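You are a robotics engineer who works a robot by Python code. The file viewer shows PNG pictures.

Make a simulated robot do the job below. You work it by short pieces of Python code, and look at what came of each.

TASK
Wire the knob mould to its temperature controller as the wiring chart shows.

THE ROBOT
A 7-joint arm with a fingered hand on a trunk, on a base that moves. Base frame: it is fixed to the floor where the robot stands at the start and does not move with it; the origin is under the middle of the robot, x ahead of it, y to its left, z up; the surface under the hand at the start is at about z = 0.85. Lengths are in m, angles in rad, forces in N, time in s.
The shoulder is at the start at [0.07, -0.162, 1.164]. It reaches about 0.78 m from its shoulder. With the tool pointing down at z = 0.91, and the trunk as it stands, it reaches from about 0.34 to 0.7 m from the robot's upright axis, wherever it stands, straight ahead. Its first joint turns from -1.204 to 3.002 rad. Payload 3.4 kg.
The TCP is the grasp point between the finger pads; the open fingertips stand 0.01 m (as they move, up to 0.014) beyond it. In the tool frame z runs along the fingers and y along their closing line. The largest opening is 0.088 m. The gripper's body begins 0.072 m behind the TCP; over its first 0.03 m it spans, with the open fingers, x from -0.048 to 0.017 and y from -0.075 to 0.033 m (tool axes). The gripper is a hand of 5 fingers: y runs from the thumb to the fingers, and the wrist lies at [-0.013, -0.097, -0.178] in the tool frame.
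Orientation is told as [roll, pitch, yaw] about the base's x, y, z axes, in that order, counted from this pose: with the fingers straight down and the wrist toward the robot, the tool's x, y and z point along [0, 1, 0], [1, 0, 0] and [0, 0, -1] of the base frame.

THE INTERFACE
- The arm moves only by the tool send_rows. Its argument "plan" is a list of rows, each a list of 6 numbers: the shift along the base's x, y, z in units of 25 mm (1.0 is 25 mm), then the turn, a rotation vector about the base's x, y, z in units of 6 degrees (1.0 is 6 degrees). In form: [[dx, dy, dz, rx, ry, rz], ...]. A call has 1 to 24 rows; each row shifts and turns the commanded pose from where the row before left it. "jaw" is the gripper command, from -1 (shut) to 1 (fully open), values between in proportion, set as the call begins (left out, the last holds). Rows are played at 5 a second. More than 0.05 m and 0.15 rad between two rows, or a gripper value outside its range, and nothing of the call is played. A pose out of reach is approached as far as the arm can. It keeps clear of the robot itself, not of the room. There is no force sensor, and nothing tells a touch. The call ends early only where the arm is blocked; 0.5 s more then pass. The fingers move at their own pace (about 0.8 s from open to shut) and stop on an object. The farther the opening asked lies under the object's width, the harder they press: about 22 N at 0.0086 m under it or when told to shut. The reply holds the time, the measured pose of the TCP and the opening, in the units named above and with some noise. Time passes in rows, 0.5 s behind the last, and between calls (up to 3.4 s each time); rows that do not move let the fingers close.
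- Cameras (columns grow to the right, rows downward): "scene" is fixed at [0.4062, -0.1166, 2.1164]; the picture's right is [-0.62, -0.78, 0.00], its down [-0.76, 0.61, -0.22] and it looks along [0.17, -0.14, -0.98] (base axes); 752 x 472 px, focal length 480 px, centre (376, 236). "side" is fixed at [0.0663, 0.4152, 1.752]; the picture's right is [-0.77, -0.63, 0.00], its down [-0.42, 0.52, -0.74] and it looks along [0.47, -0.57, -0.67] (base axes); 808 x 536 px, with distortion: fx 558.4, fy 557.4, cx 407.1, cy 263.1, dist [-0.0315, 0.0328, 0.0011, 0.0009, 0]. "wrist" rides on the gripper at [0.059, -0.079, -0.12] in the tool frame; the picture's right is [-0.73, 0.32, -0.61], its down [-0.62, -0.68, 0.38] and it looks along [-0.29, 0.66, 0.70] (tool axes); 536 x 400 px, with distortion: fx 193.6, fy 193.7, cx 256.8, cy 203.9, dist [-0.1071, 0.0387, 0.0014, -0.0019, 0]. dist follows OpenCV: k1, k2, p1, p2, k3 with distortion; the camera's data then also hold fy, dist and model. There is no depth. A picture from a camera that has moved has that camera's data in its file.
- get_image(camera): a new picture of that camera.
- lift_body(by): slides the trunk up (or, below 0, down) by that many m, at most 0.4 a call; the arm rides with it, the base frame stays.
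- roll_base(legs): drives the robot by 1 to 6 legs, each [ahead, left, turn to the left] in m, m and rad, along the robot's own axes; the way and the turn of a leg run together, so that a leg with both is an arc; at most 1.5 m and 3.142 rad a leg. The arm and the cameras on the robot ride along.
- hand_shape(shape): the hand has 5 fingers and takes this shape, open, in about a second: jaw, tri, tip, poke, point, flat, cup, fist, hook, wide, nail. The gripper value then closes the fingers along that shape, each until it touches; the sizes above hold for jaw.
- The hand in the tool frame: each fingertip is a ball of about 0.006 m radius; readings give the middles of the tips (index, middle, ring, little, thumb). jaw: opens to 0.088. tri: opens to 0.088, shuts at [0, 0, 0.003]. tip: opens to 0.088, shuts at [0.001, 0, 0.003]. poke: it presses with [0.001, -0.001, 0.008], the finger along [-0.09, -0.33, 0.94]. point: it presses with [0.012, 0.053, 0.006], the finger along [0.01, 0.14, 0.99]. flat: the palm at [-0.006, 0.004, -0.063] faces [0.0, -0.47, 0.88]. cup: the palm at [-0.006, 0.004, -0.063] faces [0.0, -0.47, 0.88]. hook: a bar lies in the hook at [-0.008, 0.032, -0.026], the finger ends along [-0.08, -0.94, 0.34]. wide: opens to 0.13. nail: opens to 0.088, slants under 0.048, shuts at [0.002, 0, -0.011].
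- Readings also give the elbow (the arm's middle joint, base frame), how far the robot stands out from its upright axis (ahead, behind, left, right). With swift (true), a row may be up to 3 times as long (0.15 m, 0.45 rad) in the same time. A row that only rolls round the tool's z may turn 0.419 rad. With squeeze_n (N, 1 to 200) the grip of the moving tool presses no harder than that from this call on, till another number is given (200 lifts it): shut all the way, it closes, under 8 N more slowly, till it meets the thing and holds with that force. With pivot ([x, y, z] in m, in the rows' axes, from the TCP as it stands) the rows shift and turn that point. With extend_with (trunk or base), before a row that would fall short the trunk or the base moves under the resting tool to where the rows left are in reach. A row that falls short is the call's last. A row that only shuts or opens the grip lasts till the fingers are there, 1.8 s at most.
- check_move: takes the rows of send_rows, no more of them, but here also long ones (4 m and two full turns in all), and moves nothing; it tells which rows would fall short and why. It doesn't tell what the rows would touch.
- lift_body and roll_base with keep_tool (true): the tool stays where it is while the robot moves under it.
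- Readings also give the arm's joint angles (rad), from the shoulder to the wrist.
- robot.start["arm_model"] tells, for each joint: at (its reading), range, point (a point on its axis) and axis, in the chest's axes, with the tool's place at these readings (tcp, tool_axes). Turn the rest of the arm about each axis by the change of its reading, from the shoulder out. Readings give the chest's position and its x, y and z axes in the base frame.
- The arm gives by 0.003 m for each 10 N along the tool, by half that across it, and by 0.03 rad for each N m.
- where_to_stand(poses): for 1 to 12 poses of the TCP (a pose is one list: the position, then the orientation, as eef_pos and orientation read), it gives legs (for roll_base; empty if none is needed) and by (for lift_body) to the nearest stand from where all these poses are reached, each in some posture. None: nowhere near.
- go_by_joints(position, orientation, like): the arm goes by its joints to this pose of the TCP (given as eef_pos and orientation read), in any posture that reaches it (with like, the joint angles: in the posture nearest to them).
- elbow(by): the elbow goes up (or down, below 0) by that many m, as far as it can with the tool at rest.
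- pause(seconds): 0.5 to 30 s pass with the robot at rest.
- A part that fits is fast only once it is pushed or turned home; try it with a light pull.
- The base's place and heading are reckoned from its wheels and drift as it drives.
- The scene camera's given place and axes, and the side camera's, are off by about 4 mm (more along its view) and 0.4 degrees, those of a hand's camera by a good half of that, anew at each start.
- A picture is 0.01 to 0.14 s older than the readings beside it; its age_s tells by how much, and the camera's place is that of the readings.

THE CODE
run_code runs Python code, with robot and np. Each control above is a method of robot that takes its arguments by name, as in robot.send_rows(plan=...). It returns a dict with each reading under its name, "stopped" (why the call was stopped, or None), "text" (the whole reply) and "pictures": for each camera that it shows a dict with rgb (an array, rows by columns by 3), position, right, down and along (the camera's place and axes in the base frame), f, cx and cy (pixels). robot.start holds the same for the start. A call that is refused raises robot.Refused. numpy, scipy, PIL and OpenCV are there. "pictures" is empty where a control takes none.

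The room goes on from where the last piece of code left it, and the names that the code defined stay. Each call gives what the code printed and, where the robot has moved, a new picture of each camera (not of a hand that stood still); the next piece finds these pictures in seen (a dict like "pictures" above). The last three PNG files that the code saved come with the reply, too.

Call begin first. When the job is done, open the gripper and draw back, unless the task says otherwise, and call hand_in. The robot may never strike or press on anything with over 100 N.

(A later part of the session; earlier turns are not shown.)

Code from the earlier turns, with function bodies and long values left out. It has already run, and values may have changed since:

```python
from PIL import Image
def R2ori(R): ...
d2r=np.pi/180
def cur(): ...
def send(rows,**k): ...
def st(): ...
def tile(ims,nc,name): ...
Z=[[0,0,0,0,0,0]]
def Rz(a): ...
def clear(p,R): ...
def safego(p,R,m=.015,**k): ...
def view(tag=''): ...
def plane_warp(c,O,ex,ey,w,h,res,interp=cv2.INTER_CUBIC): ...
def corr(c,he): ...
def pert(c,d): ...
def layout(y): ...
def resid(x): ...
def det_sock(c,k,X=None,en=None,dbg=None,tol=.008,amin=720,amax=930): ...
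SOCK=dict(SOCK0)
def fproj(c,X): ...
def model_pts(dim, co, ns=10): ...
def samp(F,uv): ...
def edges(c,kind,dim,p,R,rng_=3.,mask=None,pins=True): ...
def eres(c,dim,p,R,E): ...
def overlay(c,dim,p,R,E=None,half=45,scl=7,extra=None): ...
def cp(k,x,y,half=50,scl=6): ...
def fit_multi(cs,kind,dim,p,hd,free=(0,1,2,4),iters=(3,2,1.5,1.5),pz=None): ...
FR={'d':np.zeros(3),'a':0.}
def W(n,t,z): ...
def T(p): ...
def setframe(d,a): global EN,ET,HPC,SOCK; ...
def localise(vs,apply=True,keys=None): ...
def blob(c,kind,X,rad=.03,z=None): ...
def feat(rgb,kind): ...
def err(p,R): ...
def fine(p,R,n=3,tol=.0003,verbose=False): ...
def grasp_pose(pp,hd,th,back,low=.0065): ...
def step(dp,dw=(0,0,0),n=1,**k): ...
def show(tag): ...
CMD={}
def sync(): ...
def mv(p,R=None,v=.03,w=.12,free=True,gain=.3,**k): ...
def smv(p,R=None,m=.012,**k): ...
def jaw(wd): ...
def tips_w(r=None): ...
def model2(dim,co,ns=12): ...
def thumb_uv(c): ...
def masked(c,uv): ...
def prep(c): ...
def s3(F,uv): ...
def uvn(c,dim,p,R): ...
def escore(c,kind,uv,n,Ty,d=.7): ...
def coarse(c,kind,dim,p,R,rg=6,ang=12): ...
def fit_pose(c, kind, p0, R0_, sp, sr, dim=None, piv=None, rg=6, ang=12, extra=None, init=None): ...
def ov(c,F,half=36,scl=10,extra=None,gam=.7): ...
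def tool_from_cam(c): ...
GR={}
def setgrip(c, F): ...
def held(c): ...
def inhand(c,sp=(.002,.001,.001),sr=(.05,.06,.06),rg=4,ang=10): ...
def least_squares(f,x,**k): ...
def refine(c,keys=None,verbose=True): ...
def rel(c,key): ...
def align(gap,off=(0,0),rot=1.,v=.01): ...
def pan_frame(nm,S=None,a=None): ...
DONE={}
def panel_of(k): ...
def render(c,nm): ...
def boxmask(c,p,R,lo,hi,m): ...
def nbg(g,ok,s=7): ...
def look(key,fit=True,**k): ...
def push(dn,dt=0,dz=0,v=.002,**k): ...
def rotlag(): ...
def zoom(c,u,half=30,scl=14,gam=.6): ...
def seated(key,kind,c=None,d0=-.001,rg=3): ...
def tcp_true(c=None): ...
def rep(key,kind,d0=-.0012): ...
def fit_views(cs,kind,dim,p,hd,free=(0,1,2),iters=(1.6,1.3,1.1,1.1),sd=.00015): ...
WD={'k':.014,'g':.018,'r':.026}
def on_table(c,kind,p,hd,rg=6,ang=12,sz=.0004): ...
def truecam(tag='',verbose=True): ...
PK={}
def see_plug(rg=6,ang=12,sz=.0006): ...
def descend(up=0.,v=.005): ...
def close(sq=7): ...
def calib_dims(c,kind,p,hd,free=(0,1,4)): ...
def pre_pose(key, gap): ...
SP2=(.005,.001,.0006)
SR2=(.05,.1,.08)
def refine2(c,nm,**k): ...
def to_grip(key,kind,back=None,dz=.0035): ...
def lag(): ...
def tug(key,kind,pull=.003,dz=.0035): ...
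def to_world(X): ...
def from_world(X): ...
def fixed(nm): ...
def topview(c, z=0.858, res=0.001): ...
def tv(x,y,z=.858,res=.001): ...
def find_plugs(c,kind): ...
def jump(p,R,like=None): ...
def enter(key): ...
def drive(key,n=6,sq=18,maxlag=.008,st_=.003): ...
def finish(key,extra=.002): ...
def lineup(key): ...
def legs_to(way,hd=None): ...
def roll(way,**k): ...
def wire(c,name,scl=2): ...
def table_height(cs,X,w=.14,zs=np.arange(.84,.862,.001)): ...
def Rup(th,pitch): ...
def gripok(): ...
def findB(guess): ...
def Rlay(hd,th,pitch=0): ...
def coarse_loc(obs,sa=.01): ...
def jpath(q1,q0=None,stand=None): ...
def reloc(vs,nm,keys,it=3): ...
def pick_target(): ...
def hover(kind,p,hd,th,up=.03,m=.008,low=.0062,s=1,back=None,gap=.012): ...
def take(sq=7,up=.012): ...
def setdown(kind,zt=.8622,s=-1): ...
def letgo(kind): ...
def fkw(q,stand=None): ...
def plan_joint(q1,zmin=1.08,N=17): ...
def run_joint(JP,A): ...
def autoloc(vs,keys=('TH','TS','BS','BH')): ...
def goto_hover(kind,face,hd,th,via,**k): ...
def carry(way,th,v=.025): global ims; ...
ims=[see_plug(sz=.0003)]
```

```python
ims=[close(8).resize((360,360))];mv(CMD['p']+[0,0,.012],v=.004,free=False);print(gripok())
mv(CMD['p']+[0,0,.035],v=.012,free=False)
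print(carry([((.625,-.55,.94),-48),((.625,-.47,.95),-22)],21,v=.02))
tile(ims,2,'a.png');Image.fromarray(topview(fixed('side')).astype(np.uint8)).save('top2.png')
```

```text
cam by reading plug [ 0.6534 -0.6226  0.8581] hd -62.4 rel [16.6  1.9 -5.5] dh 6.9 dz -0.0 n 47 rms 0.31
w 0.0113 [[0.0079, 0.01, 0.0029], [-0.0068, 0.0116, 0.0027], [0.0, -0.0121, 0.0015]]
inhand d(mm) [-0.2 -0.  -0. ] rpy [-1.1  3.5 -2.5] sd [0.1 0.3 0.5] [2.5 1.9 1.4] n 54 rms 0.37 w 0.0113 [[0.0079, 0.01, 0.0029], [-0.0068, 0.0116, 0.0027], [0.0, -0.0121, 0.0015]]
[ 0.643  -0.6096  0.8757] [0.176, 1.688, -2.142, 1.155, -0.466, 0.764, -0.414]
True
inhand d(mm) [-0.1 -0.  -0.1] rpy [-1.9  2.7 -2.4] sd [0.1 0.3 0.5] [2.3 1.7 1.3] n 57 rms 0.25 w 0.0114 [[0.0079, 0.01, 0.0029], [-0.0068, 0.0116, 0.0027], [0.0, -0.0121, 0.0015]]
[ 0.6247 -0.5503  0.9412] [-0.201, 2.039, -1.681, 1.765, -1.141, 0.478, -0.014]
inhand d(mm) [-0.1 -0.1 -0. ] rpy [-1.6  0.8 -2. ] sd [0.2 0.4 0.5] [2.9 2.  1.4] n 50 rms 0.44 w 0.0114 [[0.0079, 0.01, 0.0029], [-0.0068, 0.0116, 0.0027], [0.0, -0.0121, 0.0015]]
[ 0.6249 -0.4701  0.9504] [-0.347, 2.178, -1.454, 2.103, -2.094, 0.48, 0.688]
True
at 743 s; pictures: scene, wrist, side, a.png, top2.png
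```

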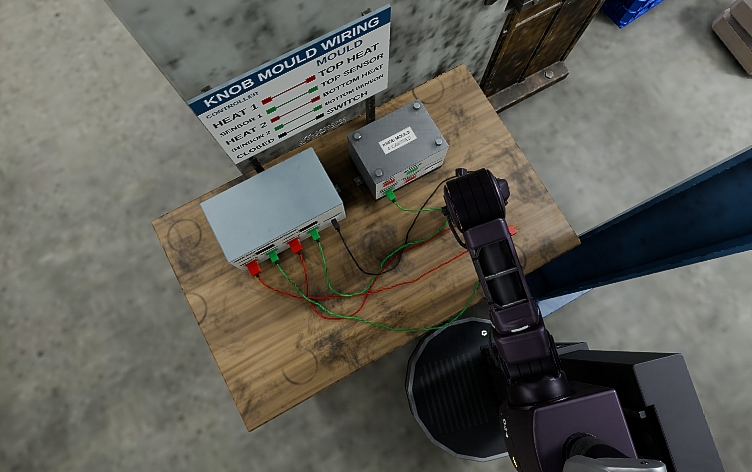

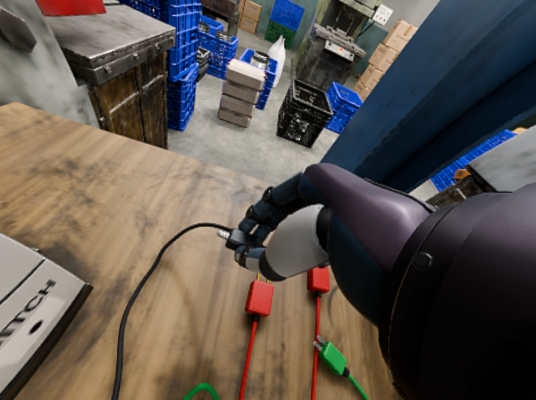

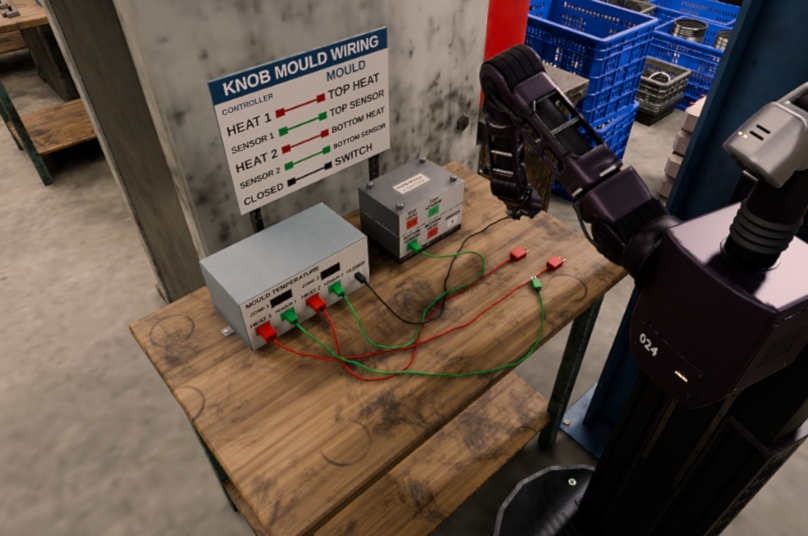

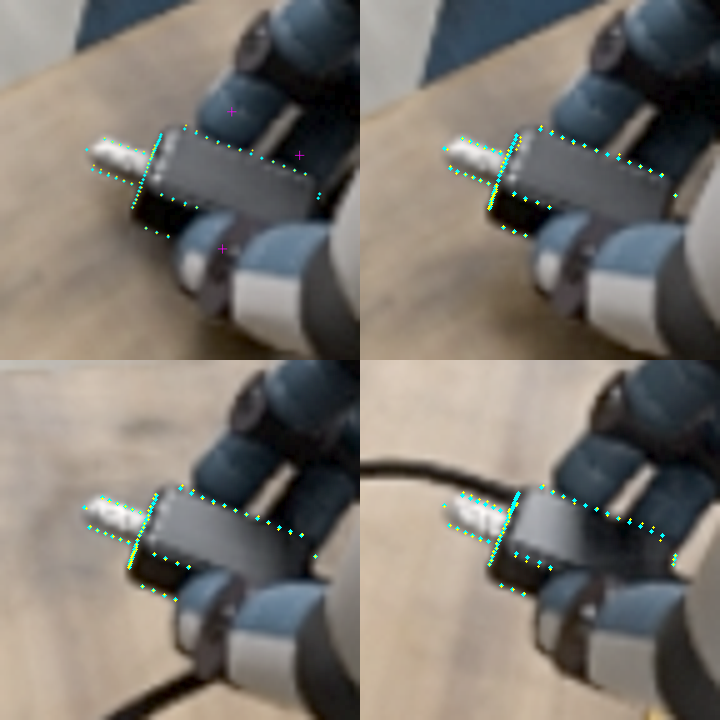

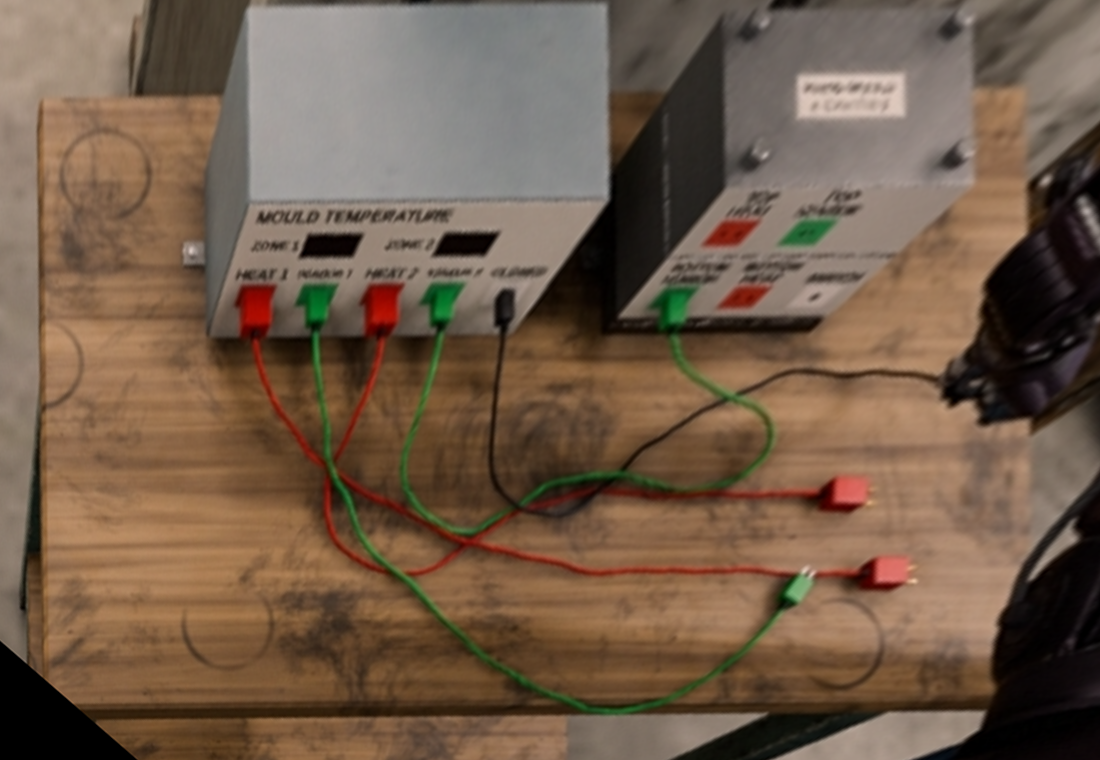

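```python
ims=[]
p,R=pre_pose('SW',.06);print(T(p),R2ori(R),clear(*pre_pose('SW',-.011)))
assert smv(p+[0,0,.035],R,v=.015,w=.1);print(gripok())
tile(ims,2,'a.png');Image.fromarray(topview(fixed('side')).astype(np.uint8)).save('top2.png')
```

```text
[ 0.6654 -0.3928  0.8978] [ 0.3774  0.0335 -1.8306] (np.float64(0.0004), 0, 'mould')
inhand d(mm) [-0.   0.1  0.1] rpy [-3.   1.  -2.6] sd [0.1 0.3 0.5] [2.3 1.6 1.2] n 58 rms 0.26 w 0.0114 [[0.0079, 0.01, 0.0029], [-0.0068, 0.0116, 0.0027], [0.0, -0.0121, 0.0015]]
[ 0.666  -0.3943  0.9341] [-0.429, 2.164, -1.175, 2.03, -1.969, 0.588, 0.552]
True
at 746 s; pictures: scene, wrist, side, a.png, top2.png
```

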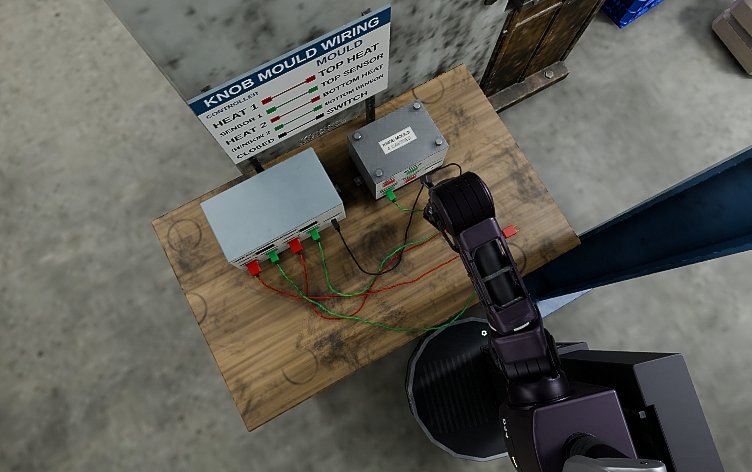

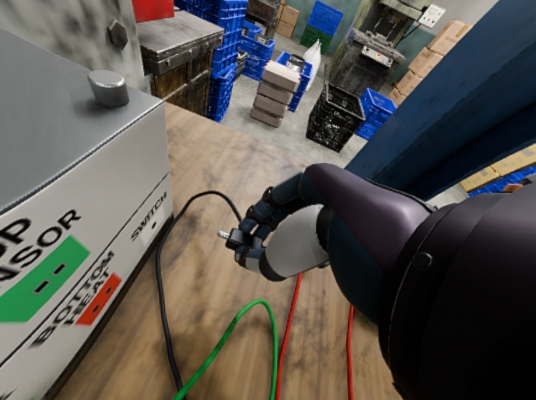

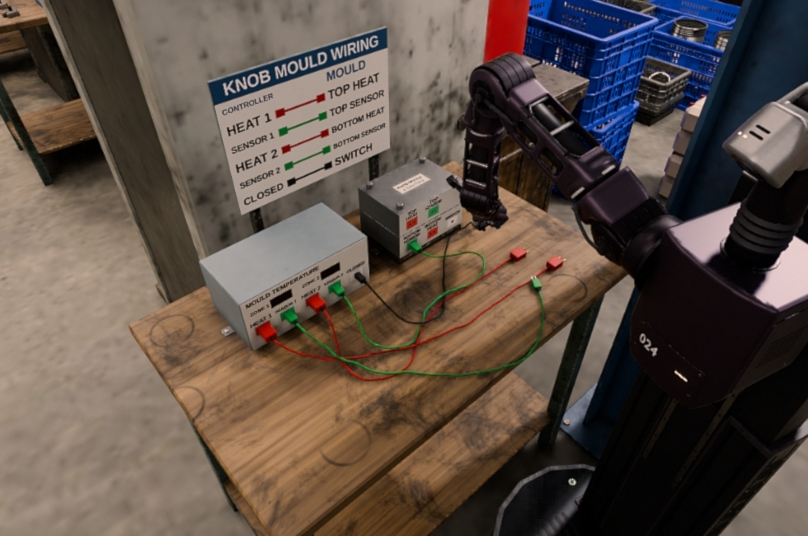

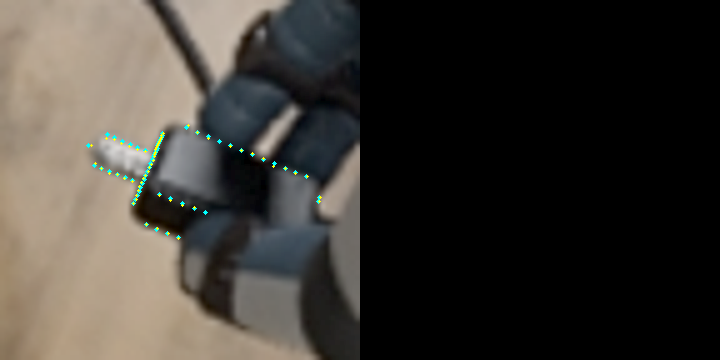

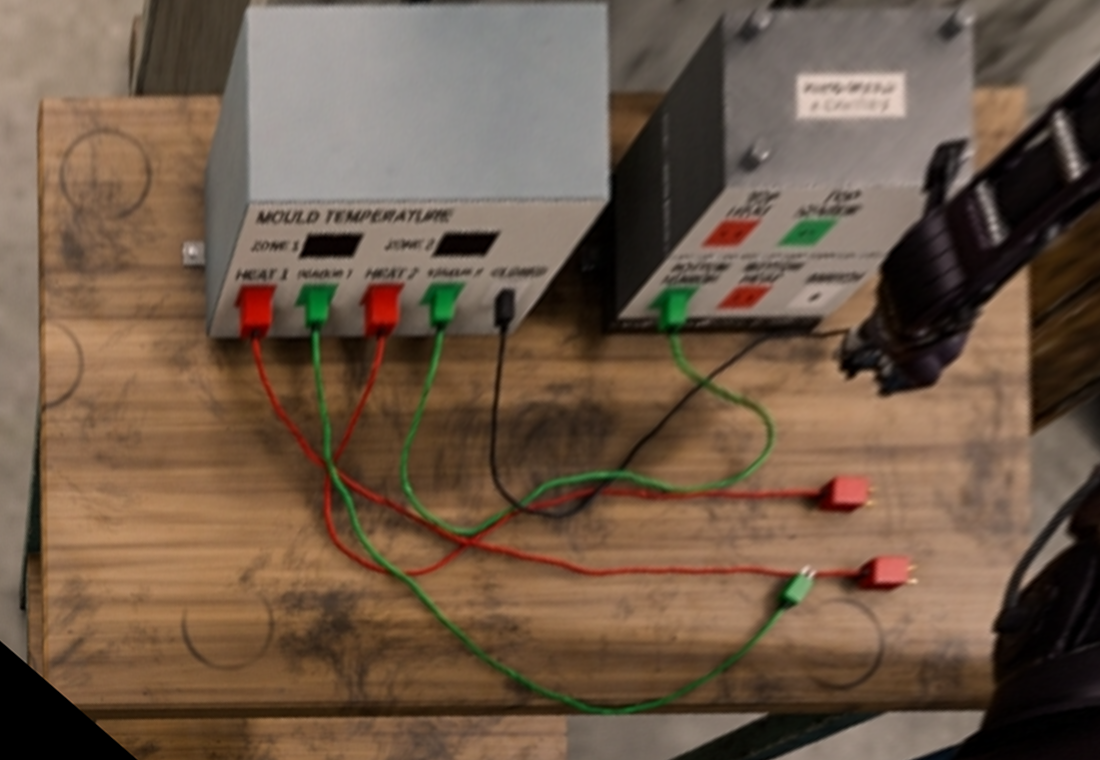

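```python
p,R=pre_pose('SW',.04);assert smv(p,R,v=.008)
ims=lineup('SW');st();tile(ims,3,'a.png');print(clear(*cur()))
```

```text
panel: tcp corr [-0.7  0.6  0.5] sd [0.04 0.03 0.05] rot [1.3 2.1 0.9] n 21633 s 0.052 corr 0.97
inhand d(mm) [-0.   0.1 -0.1] rpy [-1.5  1.5 -2.4] sd [0.1 0.3 0.5] [1.8 1.5 1.1] n 58 rms 0.29 w 0.0114 [[0.0079, 0.01, 0.0029], [-0.0068, 0.0116, 0.0027], [0.0, -0.0121, 0.0015]]
tip n,t,z mm [-39.6  -0.3   0.7] roll,pitch,yaw [ 1.3  0.5 -0. ]
   lag n,t,z [-0.3  0.4 -0.7]
panel: tcp corr [ 0.1  0.2 -0.2] sd [0.03 0.03 0.04] rot [2.7 2.2 0.9] n 23951 s 0.062 corr 0.97
inhand d(mm) [-0.   0.1 -0. ] rpy [-1.3  1.4 -2.2] sd [0.1 0.4 0.5] [1.9 1.5 1.1] n 54 rms 0.28 w 0.0114 [[0.0079, 0.01, 0.0029], [-0.0068, 0.0116, 0.0027], [0.0, -0.0121, 0.0015]]
tip n,t,z mm [-15.5   0.8   0.2] roll,pitch,yaw [0.7 0.1 0.6]
   lag n,t,z [-0.9  0.8  0.1]
panel: tcp corr [-0.4  1.  -0.7] sd [0.03 0.04 0.05] rot [ 4.9  3.3 -1. ] n 13768 s 0.043 corr 0.98
inhand d(mm) [-0.1  0.1  0.1] rpy [-1.4  1.4 -1.9] sd [0.1 0.3 0.5] [1.9 1.4 1.1] n 56 rms 0.3 w 0.0114 [[0.0079, 0.01, 0.0029], [-0.0068, 0.0116, 0.0027], [0.0, -0.0121, 0.0015]]
tip n,t,z mm [-2.7  0.5  0.1] roll,pitch,yaw [-0.1 -0.1  0.3]
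   lag n,t,z [0.  0.3 1.1]
p [0.6177, -0.5115, 0.8975] o [0.39, 0.027, -1.825] w 0.0114 q [-0.485, 2.002, -1.059, 1.731, -1.792, 0.63, 0.298] elb [0.4819, -0.3757, 1.3126] chest [0.0184, -0.2989, 1.2223]
(np.float64(0.0145), 0, 'mould')
at 751 s; pictures: scene, wrist, side, a.png
```

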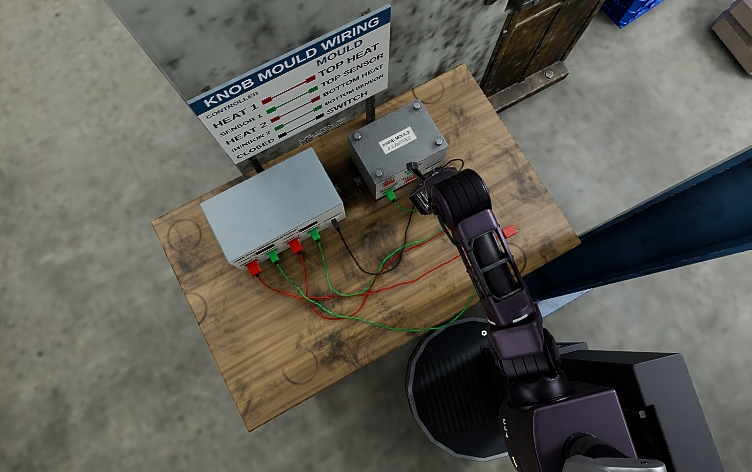

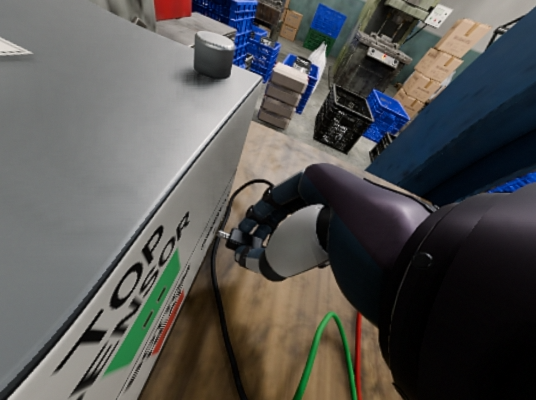

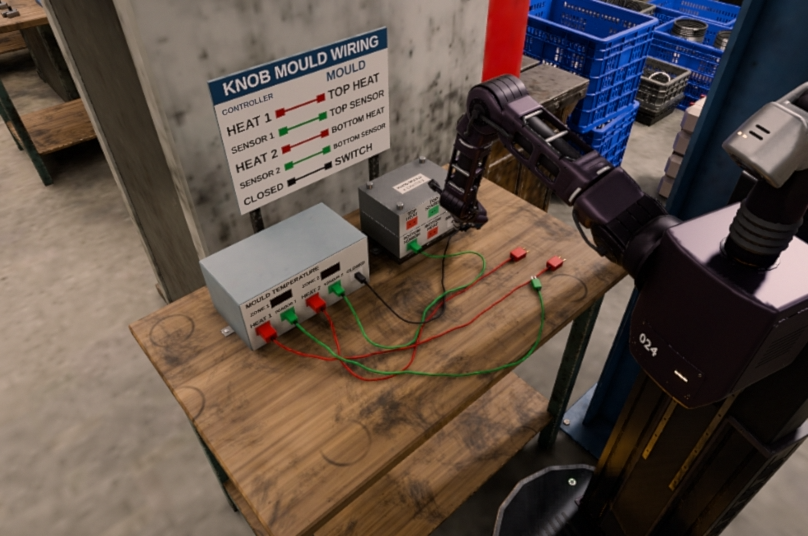

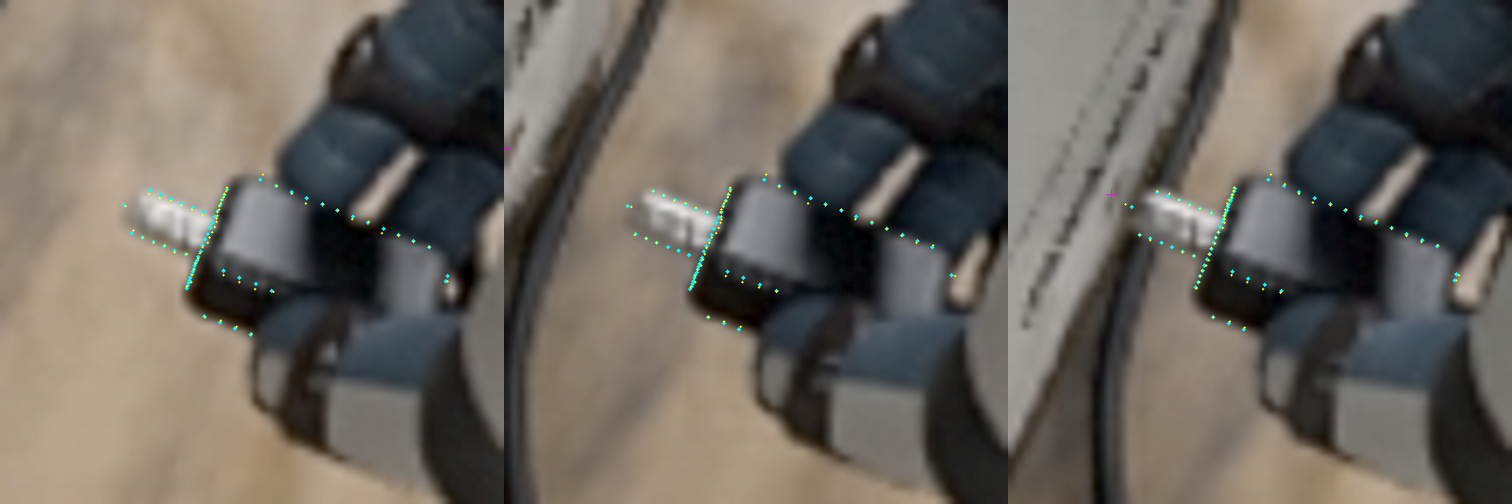

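```python
ims=[enter('SW')]+drive('SW',4);st();tile(ims,3,'a.png');print(np.round(Rz(HPC).T@(cur()[0]-SOCK['SW'])*1000,1))
```

```text
panel: tcp corr [-0.6  0.8 -0.1] sd [0.04 0.06 0.07] rot [ 2.3  2.9 -0.3] n 8562 s 0.045 corr 0.98
inhand d(mm) [-0.8 -0.1 -0.1] rpy [-2.1  1.4 -0.8] sd [0.1 0.3 0.6] [2.  1.5 1.1] n 56 rms 0.29 w 0.0114 [[0.0079, 0.01, 0.0029], [-0.0068, 0.0116, 0.0027], [-0.0005, -0.0105, 0.0015]]
tip n,t,z mm [ 1.7 -0.  -0. ] roll,pitch,yaw [-0.7 -0.1  1.3]
   lag n,t,z [ 1.5  0.8 -0.9]
panel: tcp corr [0.3 0.1 0.2] sd [0.04 0.07 0.09] rot [ 1.4  1.3 -0.8] n 6621 s 0.046 corr 0.98
inhand d(mm) [-1.7 -0.4 -0.1] rpy [-2.1  3.  -0.5] sd [0.1 0.4 0.6] [2.2 1.7 1.2] n 53 rms 0.35 w 0.0093 [[0.0067, 0.0099, 0.0034], [-0.0082, 0.0108, 0.0026], [-0.0009, -0.0097, 0.0025]]
tip n,t,z mm [ 2.8  0.1 -0.7] roll,pitch,yaw [-0.9  1.5  1.6]
   lag n,t,z [1.  0.1 0.1]
panel: tcp corr [-0.7  1.1 -0.1] sd [0.05 0.08 0.11] rot [ 1.5  1.3 -1.1] n 4895 s 0.049 corr 0.97
inhand d(mm) [-2.  -0.2  0.1] rpy [-2.5  2.2  0.3] sd [0.1 0.3 0.5] [2.  1.5 1.2] n 54 rms 0.33 w 0.0093 [[0.0067, 0.0099, 0.0034], [-0.0082, 0.0108, 0.0026], [-0.0017, -0.0098, 0.0024]]
tip n,t,z mm [4.  0.1 0. ] roll,pitch,yaw [-1.2  0.7  2.4]
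   lag n,t,z [2.4 0.2 0.6]
panel: tcp corr [-0.2  0.7 -0. ] sd [0.06 0.1  0.14] rot [ 0.3  1.8 -1.2] n 3452 s 0.05 corr 0.97
inhand d(mm) [-2.9 -0.3 -0. ] rpy [-1.2  1.6  1.2] sd [0.2 0.4 0.5] [2.3 2.2 1.4] n 43 rms 0.41 w 0.0093 [[0.0067, 0.0099, 0.0034], [-0.0082, 0.0108, 0.0026], [-0.0017, -0.0098, 0.0024]]
tip n,t,z mm [ 4.6  0.5 -0. ] roll,pitch,yaw [-0.1  0.2  3.2]
   lag n,t,z [ 3.7  0.7 -0.6]
camera over the box
inhand d(mm) [-4.  -0.6 -0. ] rpy [-2.2  3.4 -0.9] sd [0.1 0.3 0.5] [2.2 1.5 1.2] n 51 rms 0.31 w 0.009 [[0.0067, 0.0099, 0.0034], [-0.0074, 0.0122, 0.0027], [-0.0026, -0.01, 0.0028]]
tip n,t,z mm [ 7.  -0.4 -1.3] roll,pitch,yaw [-1.2  1.9  1.1]
   lag n,t,z [ 4.9  1.1 -1.2]
p [0.63, -0.5126, 0.8992] o [0.389, 0.024, -1.83] w 0.009 q [-0.483, 1.977, -1.04, 1.653, -1.709, 0.644, 0.187] elb [0.4811, -0.3779, 1.3069] chest [0.0157, -0.2987, 1.2227]
[-17.2  -1.2   5. ]
at 757 s; pictures: scene, wrist, side, a.png
```

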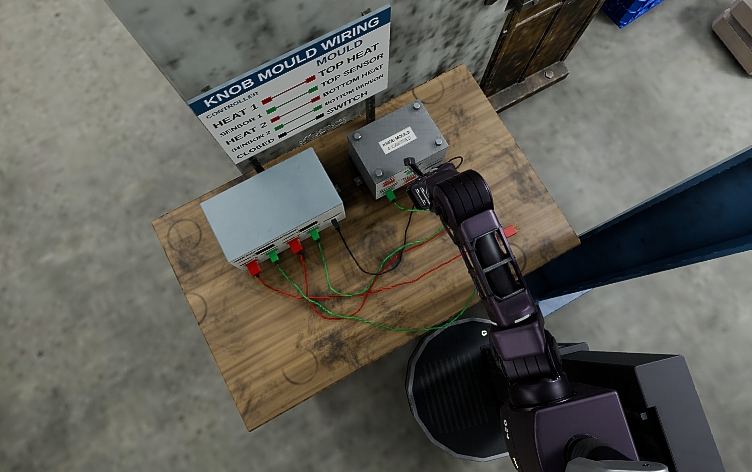

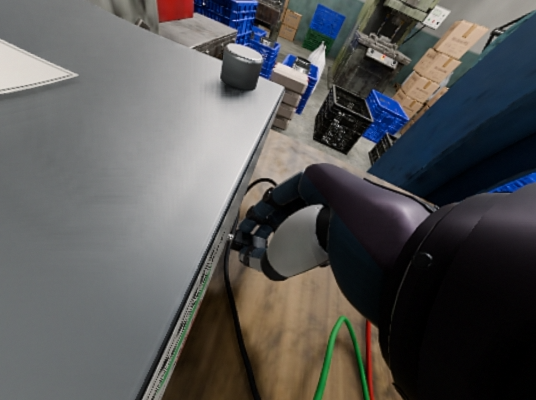

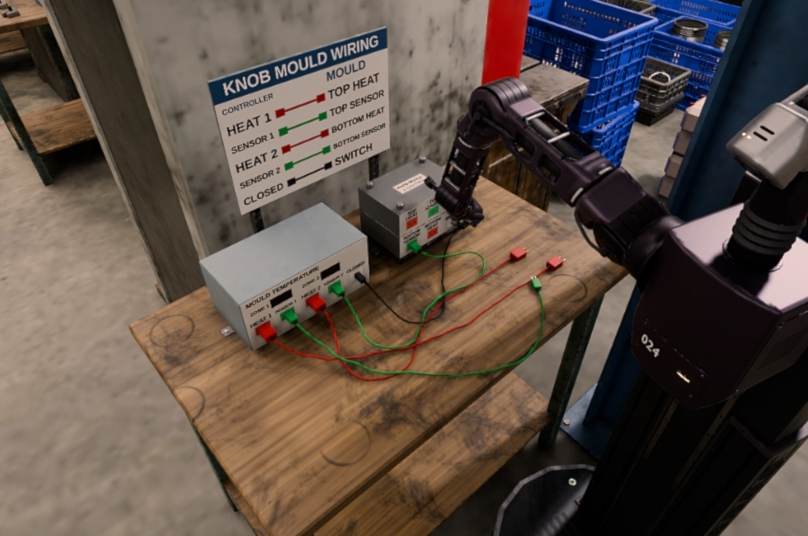

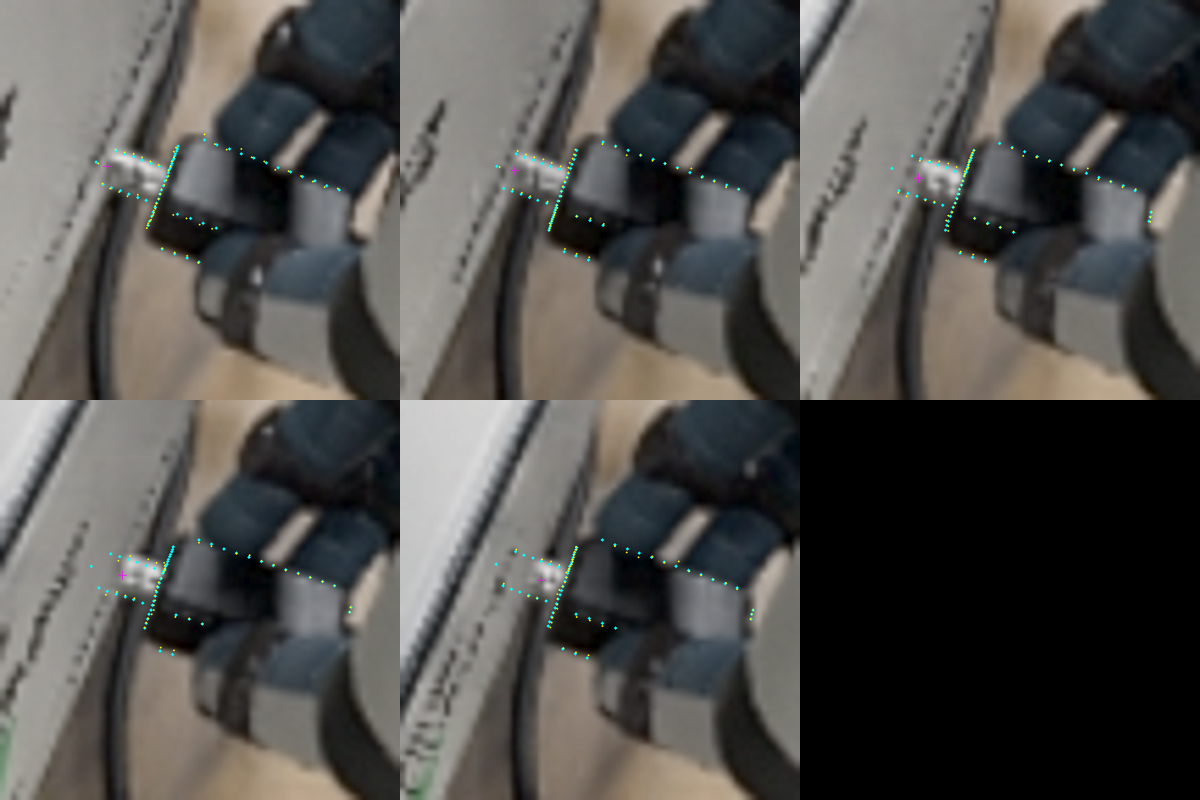

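```python
push(.0025,0,.0003,squeeze_n=21);ims=[look('SW',sp=SP2,sr=SR2)];print(np.round(Rz(HPC).T@(cur()[0]-SOCK['SW'])*1000,1));tile(ims,2,'a.png')
```

```text
camera over the box
inhand d(mm) [-5.6 -0.5  0.1] rpy [-0.2  4.4 -1.9] sd [0.2 0.4 0.6] [2.4 1.8 1.4] n 40 rms 0.36 w 0.009 [[0.0047, 0.0101, 0.0033], [-0.0074, 0.0122, 0.0027], [-0.0042, -0.0095, 0.0011]]
tip n,t,z mm [ 7.9 -1.3 -0.3] roll,pitch,yaw [0.9 2.9 0.2]
   lag n,t,z [ 3.3  1.7 -1.6]
[-13.   -1.7   5.7]
at 758 s; pictures: scene, wrist, side, a.png
```

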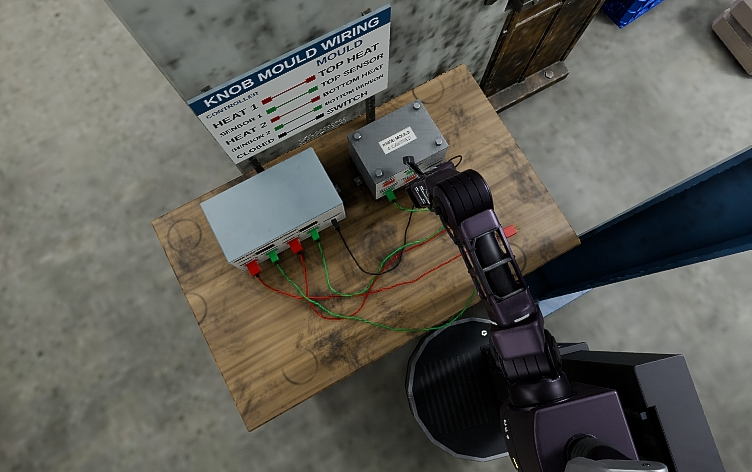

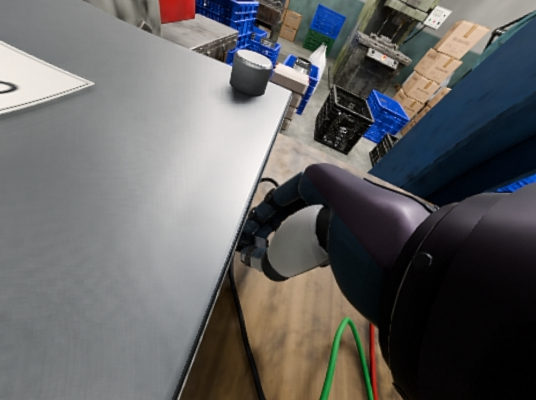

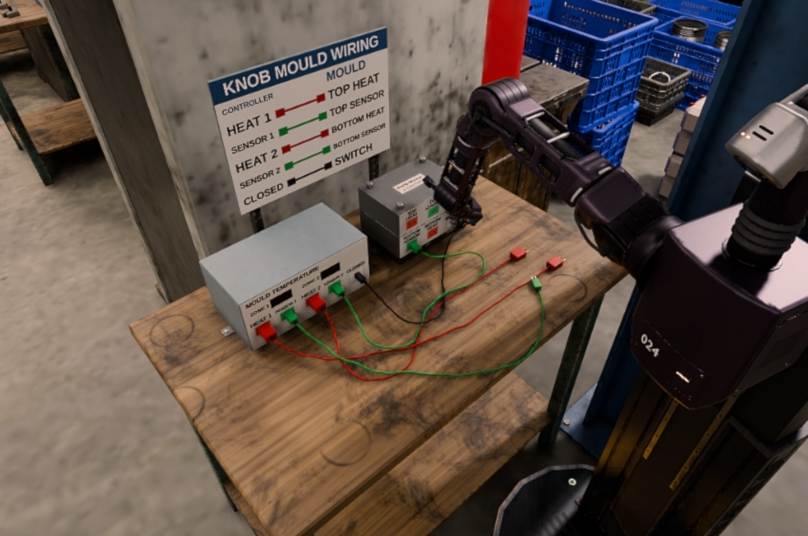

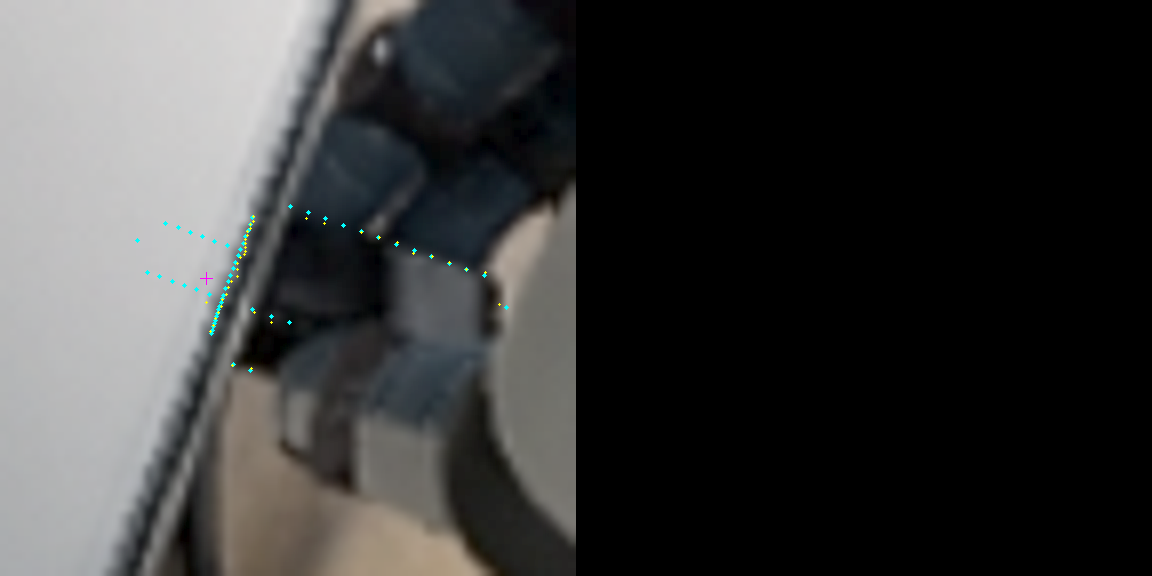

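```python
push(-.0035,0,0,squeeze_n=8);send(Z*3,jaw=jaw(WD['k']+.010));GR['kind']=None;push(-.012,v=.004)
ims=[rep('SW','k',-.001)];push(-.008,v=.004);ims.append(rep('SW','k',-.001));tile(ims,2,'a.png')
```

```text
panel: tcp corr [ 0.4  1.1 -0.6] sd [0.03 0.05 0.07] rot [1.3 2.3 0.4] n 8975 s 0.043 corr 0.98
SW face n,t,z [-0.8 -0.2 -0.6] rpy [-3.1 -0.2 -0.3] n 77 rms 0.32
   lag [-0.6  0.2 -0.1] tcp [-24.3   0.9   3.6] w 0.0223
panel: tcp corr [-0.1  0.8 -0.9] sd [0.03 0.03 0.04] rot [2.4 2.3 0.6] n 17694 s 0.049 corr 0.98
SW face n,t,z [-0.9 -0.1  0.2] rpy [-3.  -1.3 -1.2] n 83 rms 0.34
   lag [-0.1 -0.9  0.1] tcp [-33.2   1.7   3.1] w 0.0213
at 764 s; pictures: scene, wrist, side, a.png
```

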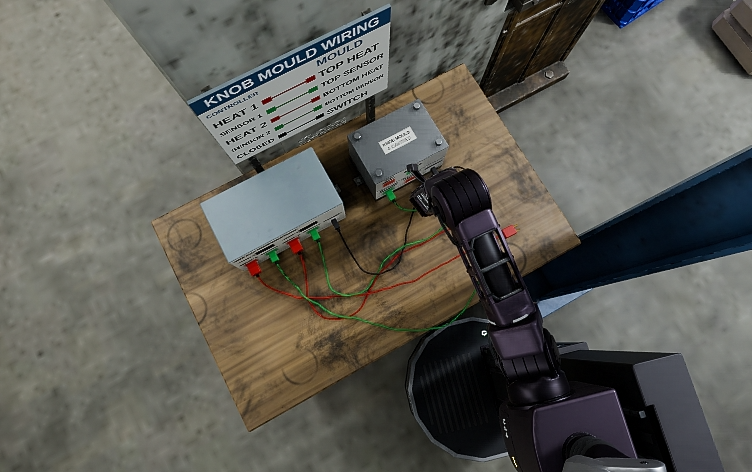

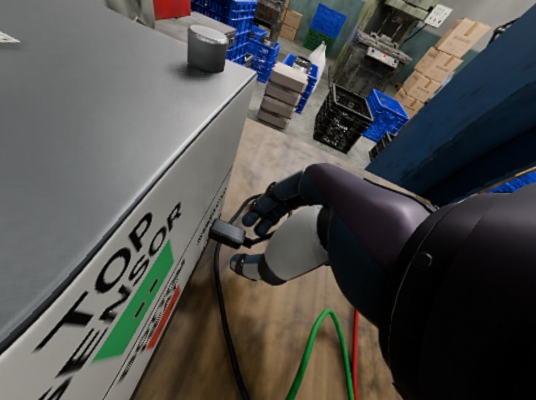

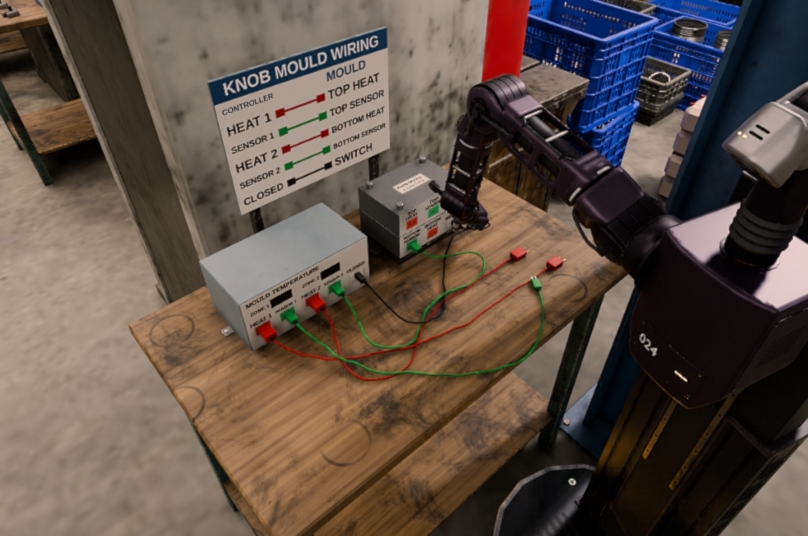

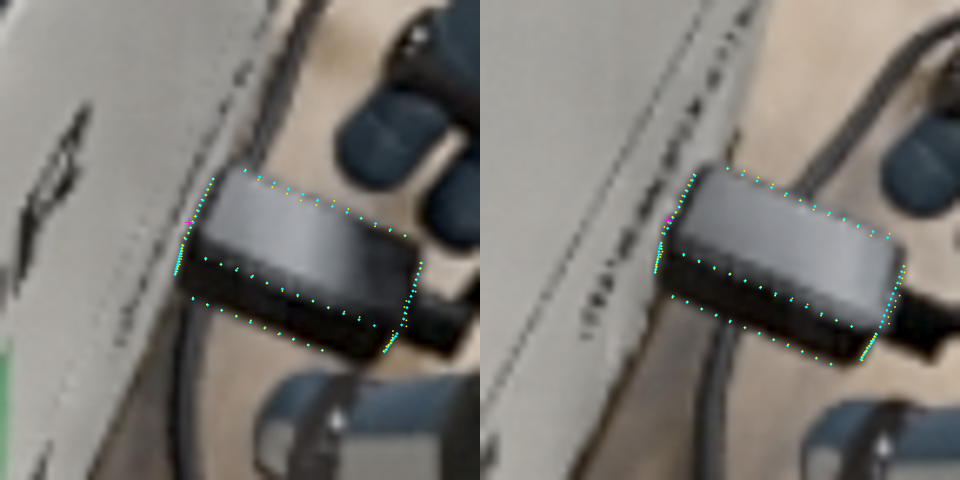

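```python
to_grip('SW','k',back=.0205,dz=.0038);print(lag());send(Z*4,jaw=-1,squeeze_n=20);l0=lag()
for i in range(2): push(.003,v=.002);print('lag',lag(),np.round(Rz(HPC).T@(cur()[0]-SOCK['SW'])*1000,1))
GR['kind']='k';ims=[finish('SW',extra=.001)];push(-.008,v=.004);ims.append(rep('SW','k',-.0005));tile(ims,2,'a.png')
```

```text
[ 0.1 -0.5  0.5]
lag [ 3.8  1.5 -0.1] [-21.3  -4.2   4.9]
lag [ 5.2 -0.2  0.6] [-19.7  -2.5   4.2]
pressed lag [ 5.7  0.1 -1.1]
pull lag [-0.2 -0.4 -1.4] [-2.1 -1.  -0.2]
panel: tcp corr [-0.8 -0.5  0.8] sd [0.03 0.03 0.04] rot [ 1.1  3.5 -0.8] n 17395 s 0.048 corr 0.98
SW face n,t,z [-0.7 -0.2 -0.7] rpy [-1.7 -1.  -0.8] n 80 rms 0.3
   lag [-0.7 -0.3  0.1] tcp [-32.7  -2.9   5.5] w 0.0252
panel: tcp corr [-0.6  0.7  0. ] sd [0.03 0.03 0.04] rot [2.  1.9 0.5] n 23372 s 0.061 corr 0.97
SW face n,t,z [-0.9 -0.1  0.1] rpy [-1.5 -1.3 -1.6] n 81 rms 0.35
   lag [-0.2  0.2  1.2] tcp [-41.1  -2.3   3.6] w 0.0259
at 775 s; pictures: scene, wrist, side, a.png
```

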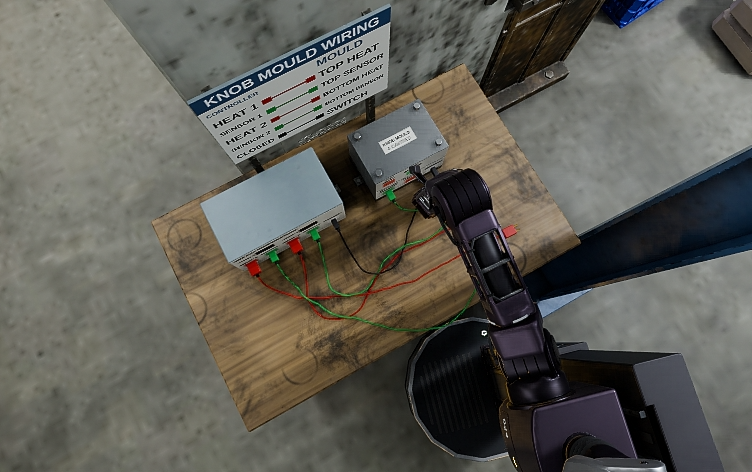

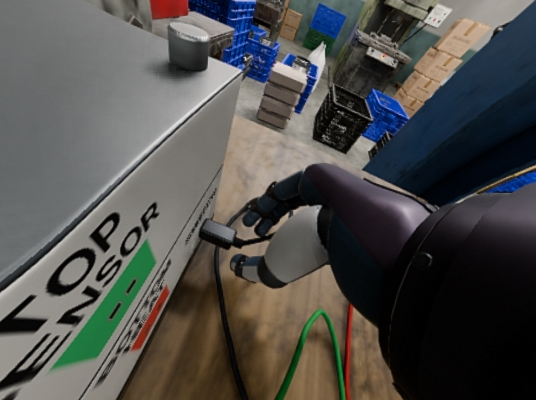

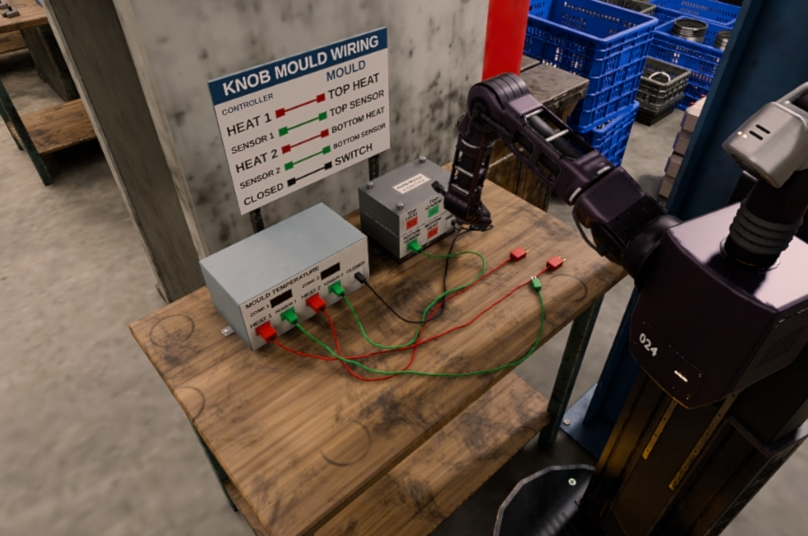

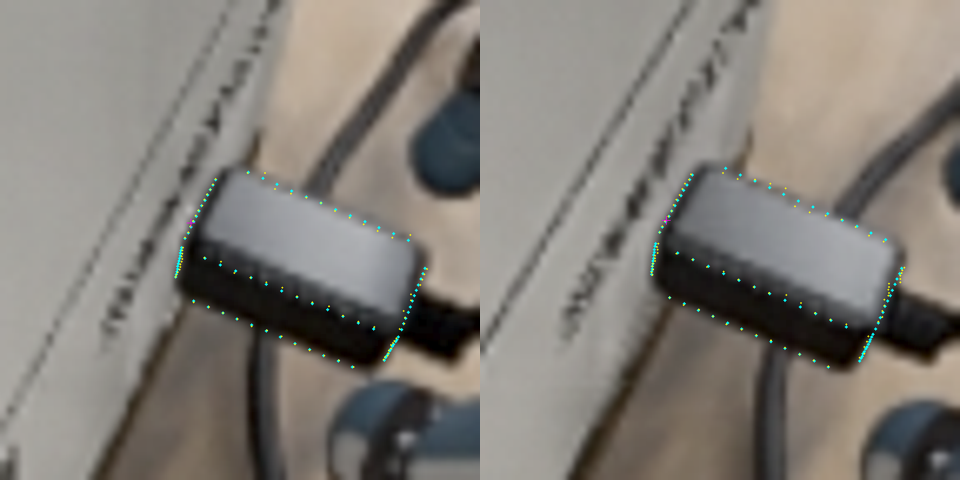

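```python
DONE['SW']='k';push(0,0,.045,v=.012);push(-.04,0,.015,v=.02);sync()
fp=find_plugs(fixed('side'),'r')
a=FR['a'];hd=-98*d2r+a;X=W(.588,-.452,.86)+Rz(hd)@[.017,0,0]
print(goto_hover('r',X,hd,25*d2r,[(W(.60,-.44,.96),-50*d2r),(W(.585,-.445,.94),hd)],up=.033));st()
ims=[see_plug(rg=9,ang=15,sz=.0004)];tile(ims,2,'a.png');print(clear(*cur()),clear(*pick_target()));Image.fromarray(topview(fixed('side')).astype(np.uint8)).save('top2.png')
```

```text
r n,t [ 0.841 -0.336] axis 103 area 1127
r n,t [0.766 0.136] axis 163 area 1737
r n,t [ 0.778 -0.349] axis 99 area 848
r n,t [ 0.583 -0.45 ] axis 99 area 1632
r n,t [ 0.504 -0.489] axis 94 area 1610
True
p [0.4742, -0.538, 0.8962] o [0.434, -0.003, 2.987] w 0.0376 q [-0.157, 1.876, -1.396, 1.515, -0.588, 1.049, 0.386] elb [0.4693, -0.4249, 1.2865] chest [0.0184, -0.2996, 1.2232]
cam by reading plug [ 0.5826 -0.4688  0.8601] hd -104.9 rel [ 23.1  -1.7 -36.1] dh -6.2 dz -0.1 n 70 rms 0.23
(np.float64(0.0321), 1, 'table') (np.float64(-0.0005), 1, 'table')
at 782 s; pictures: scene, wrist, side, a.png, top2.png
```

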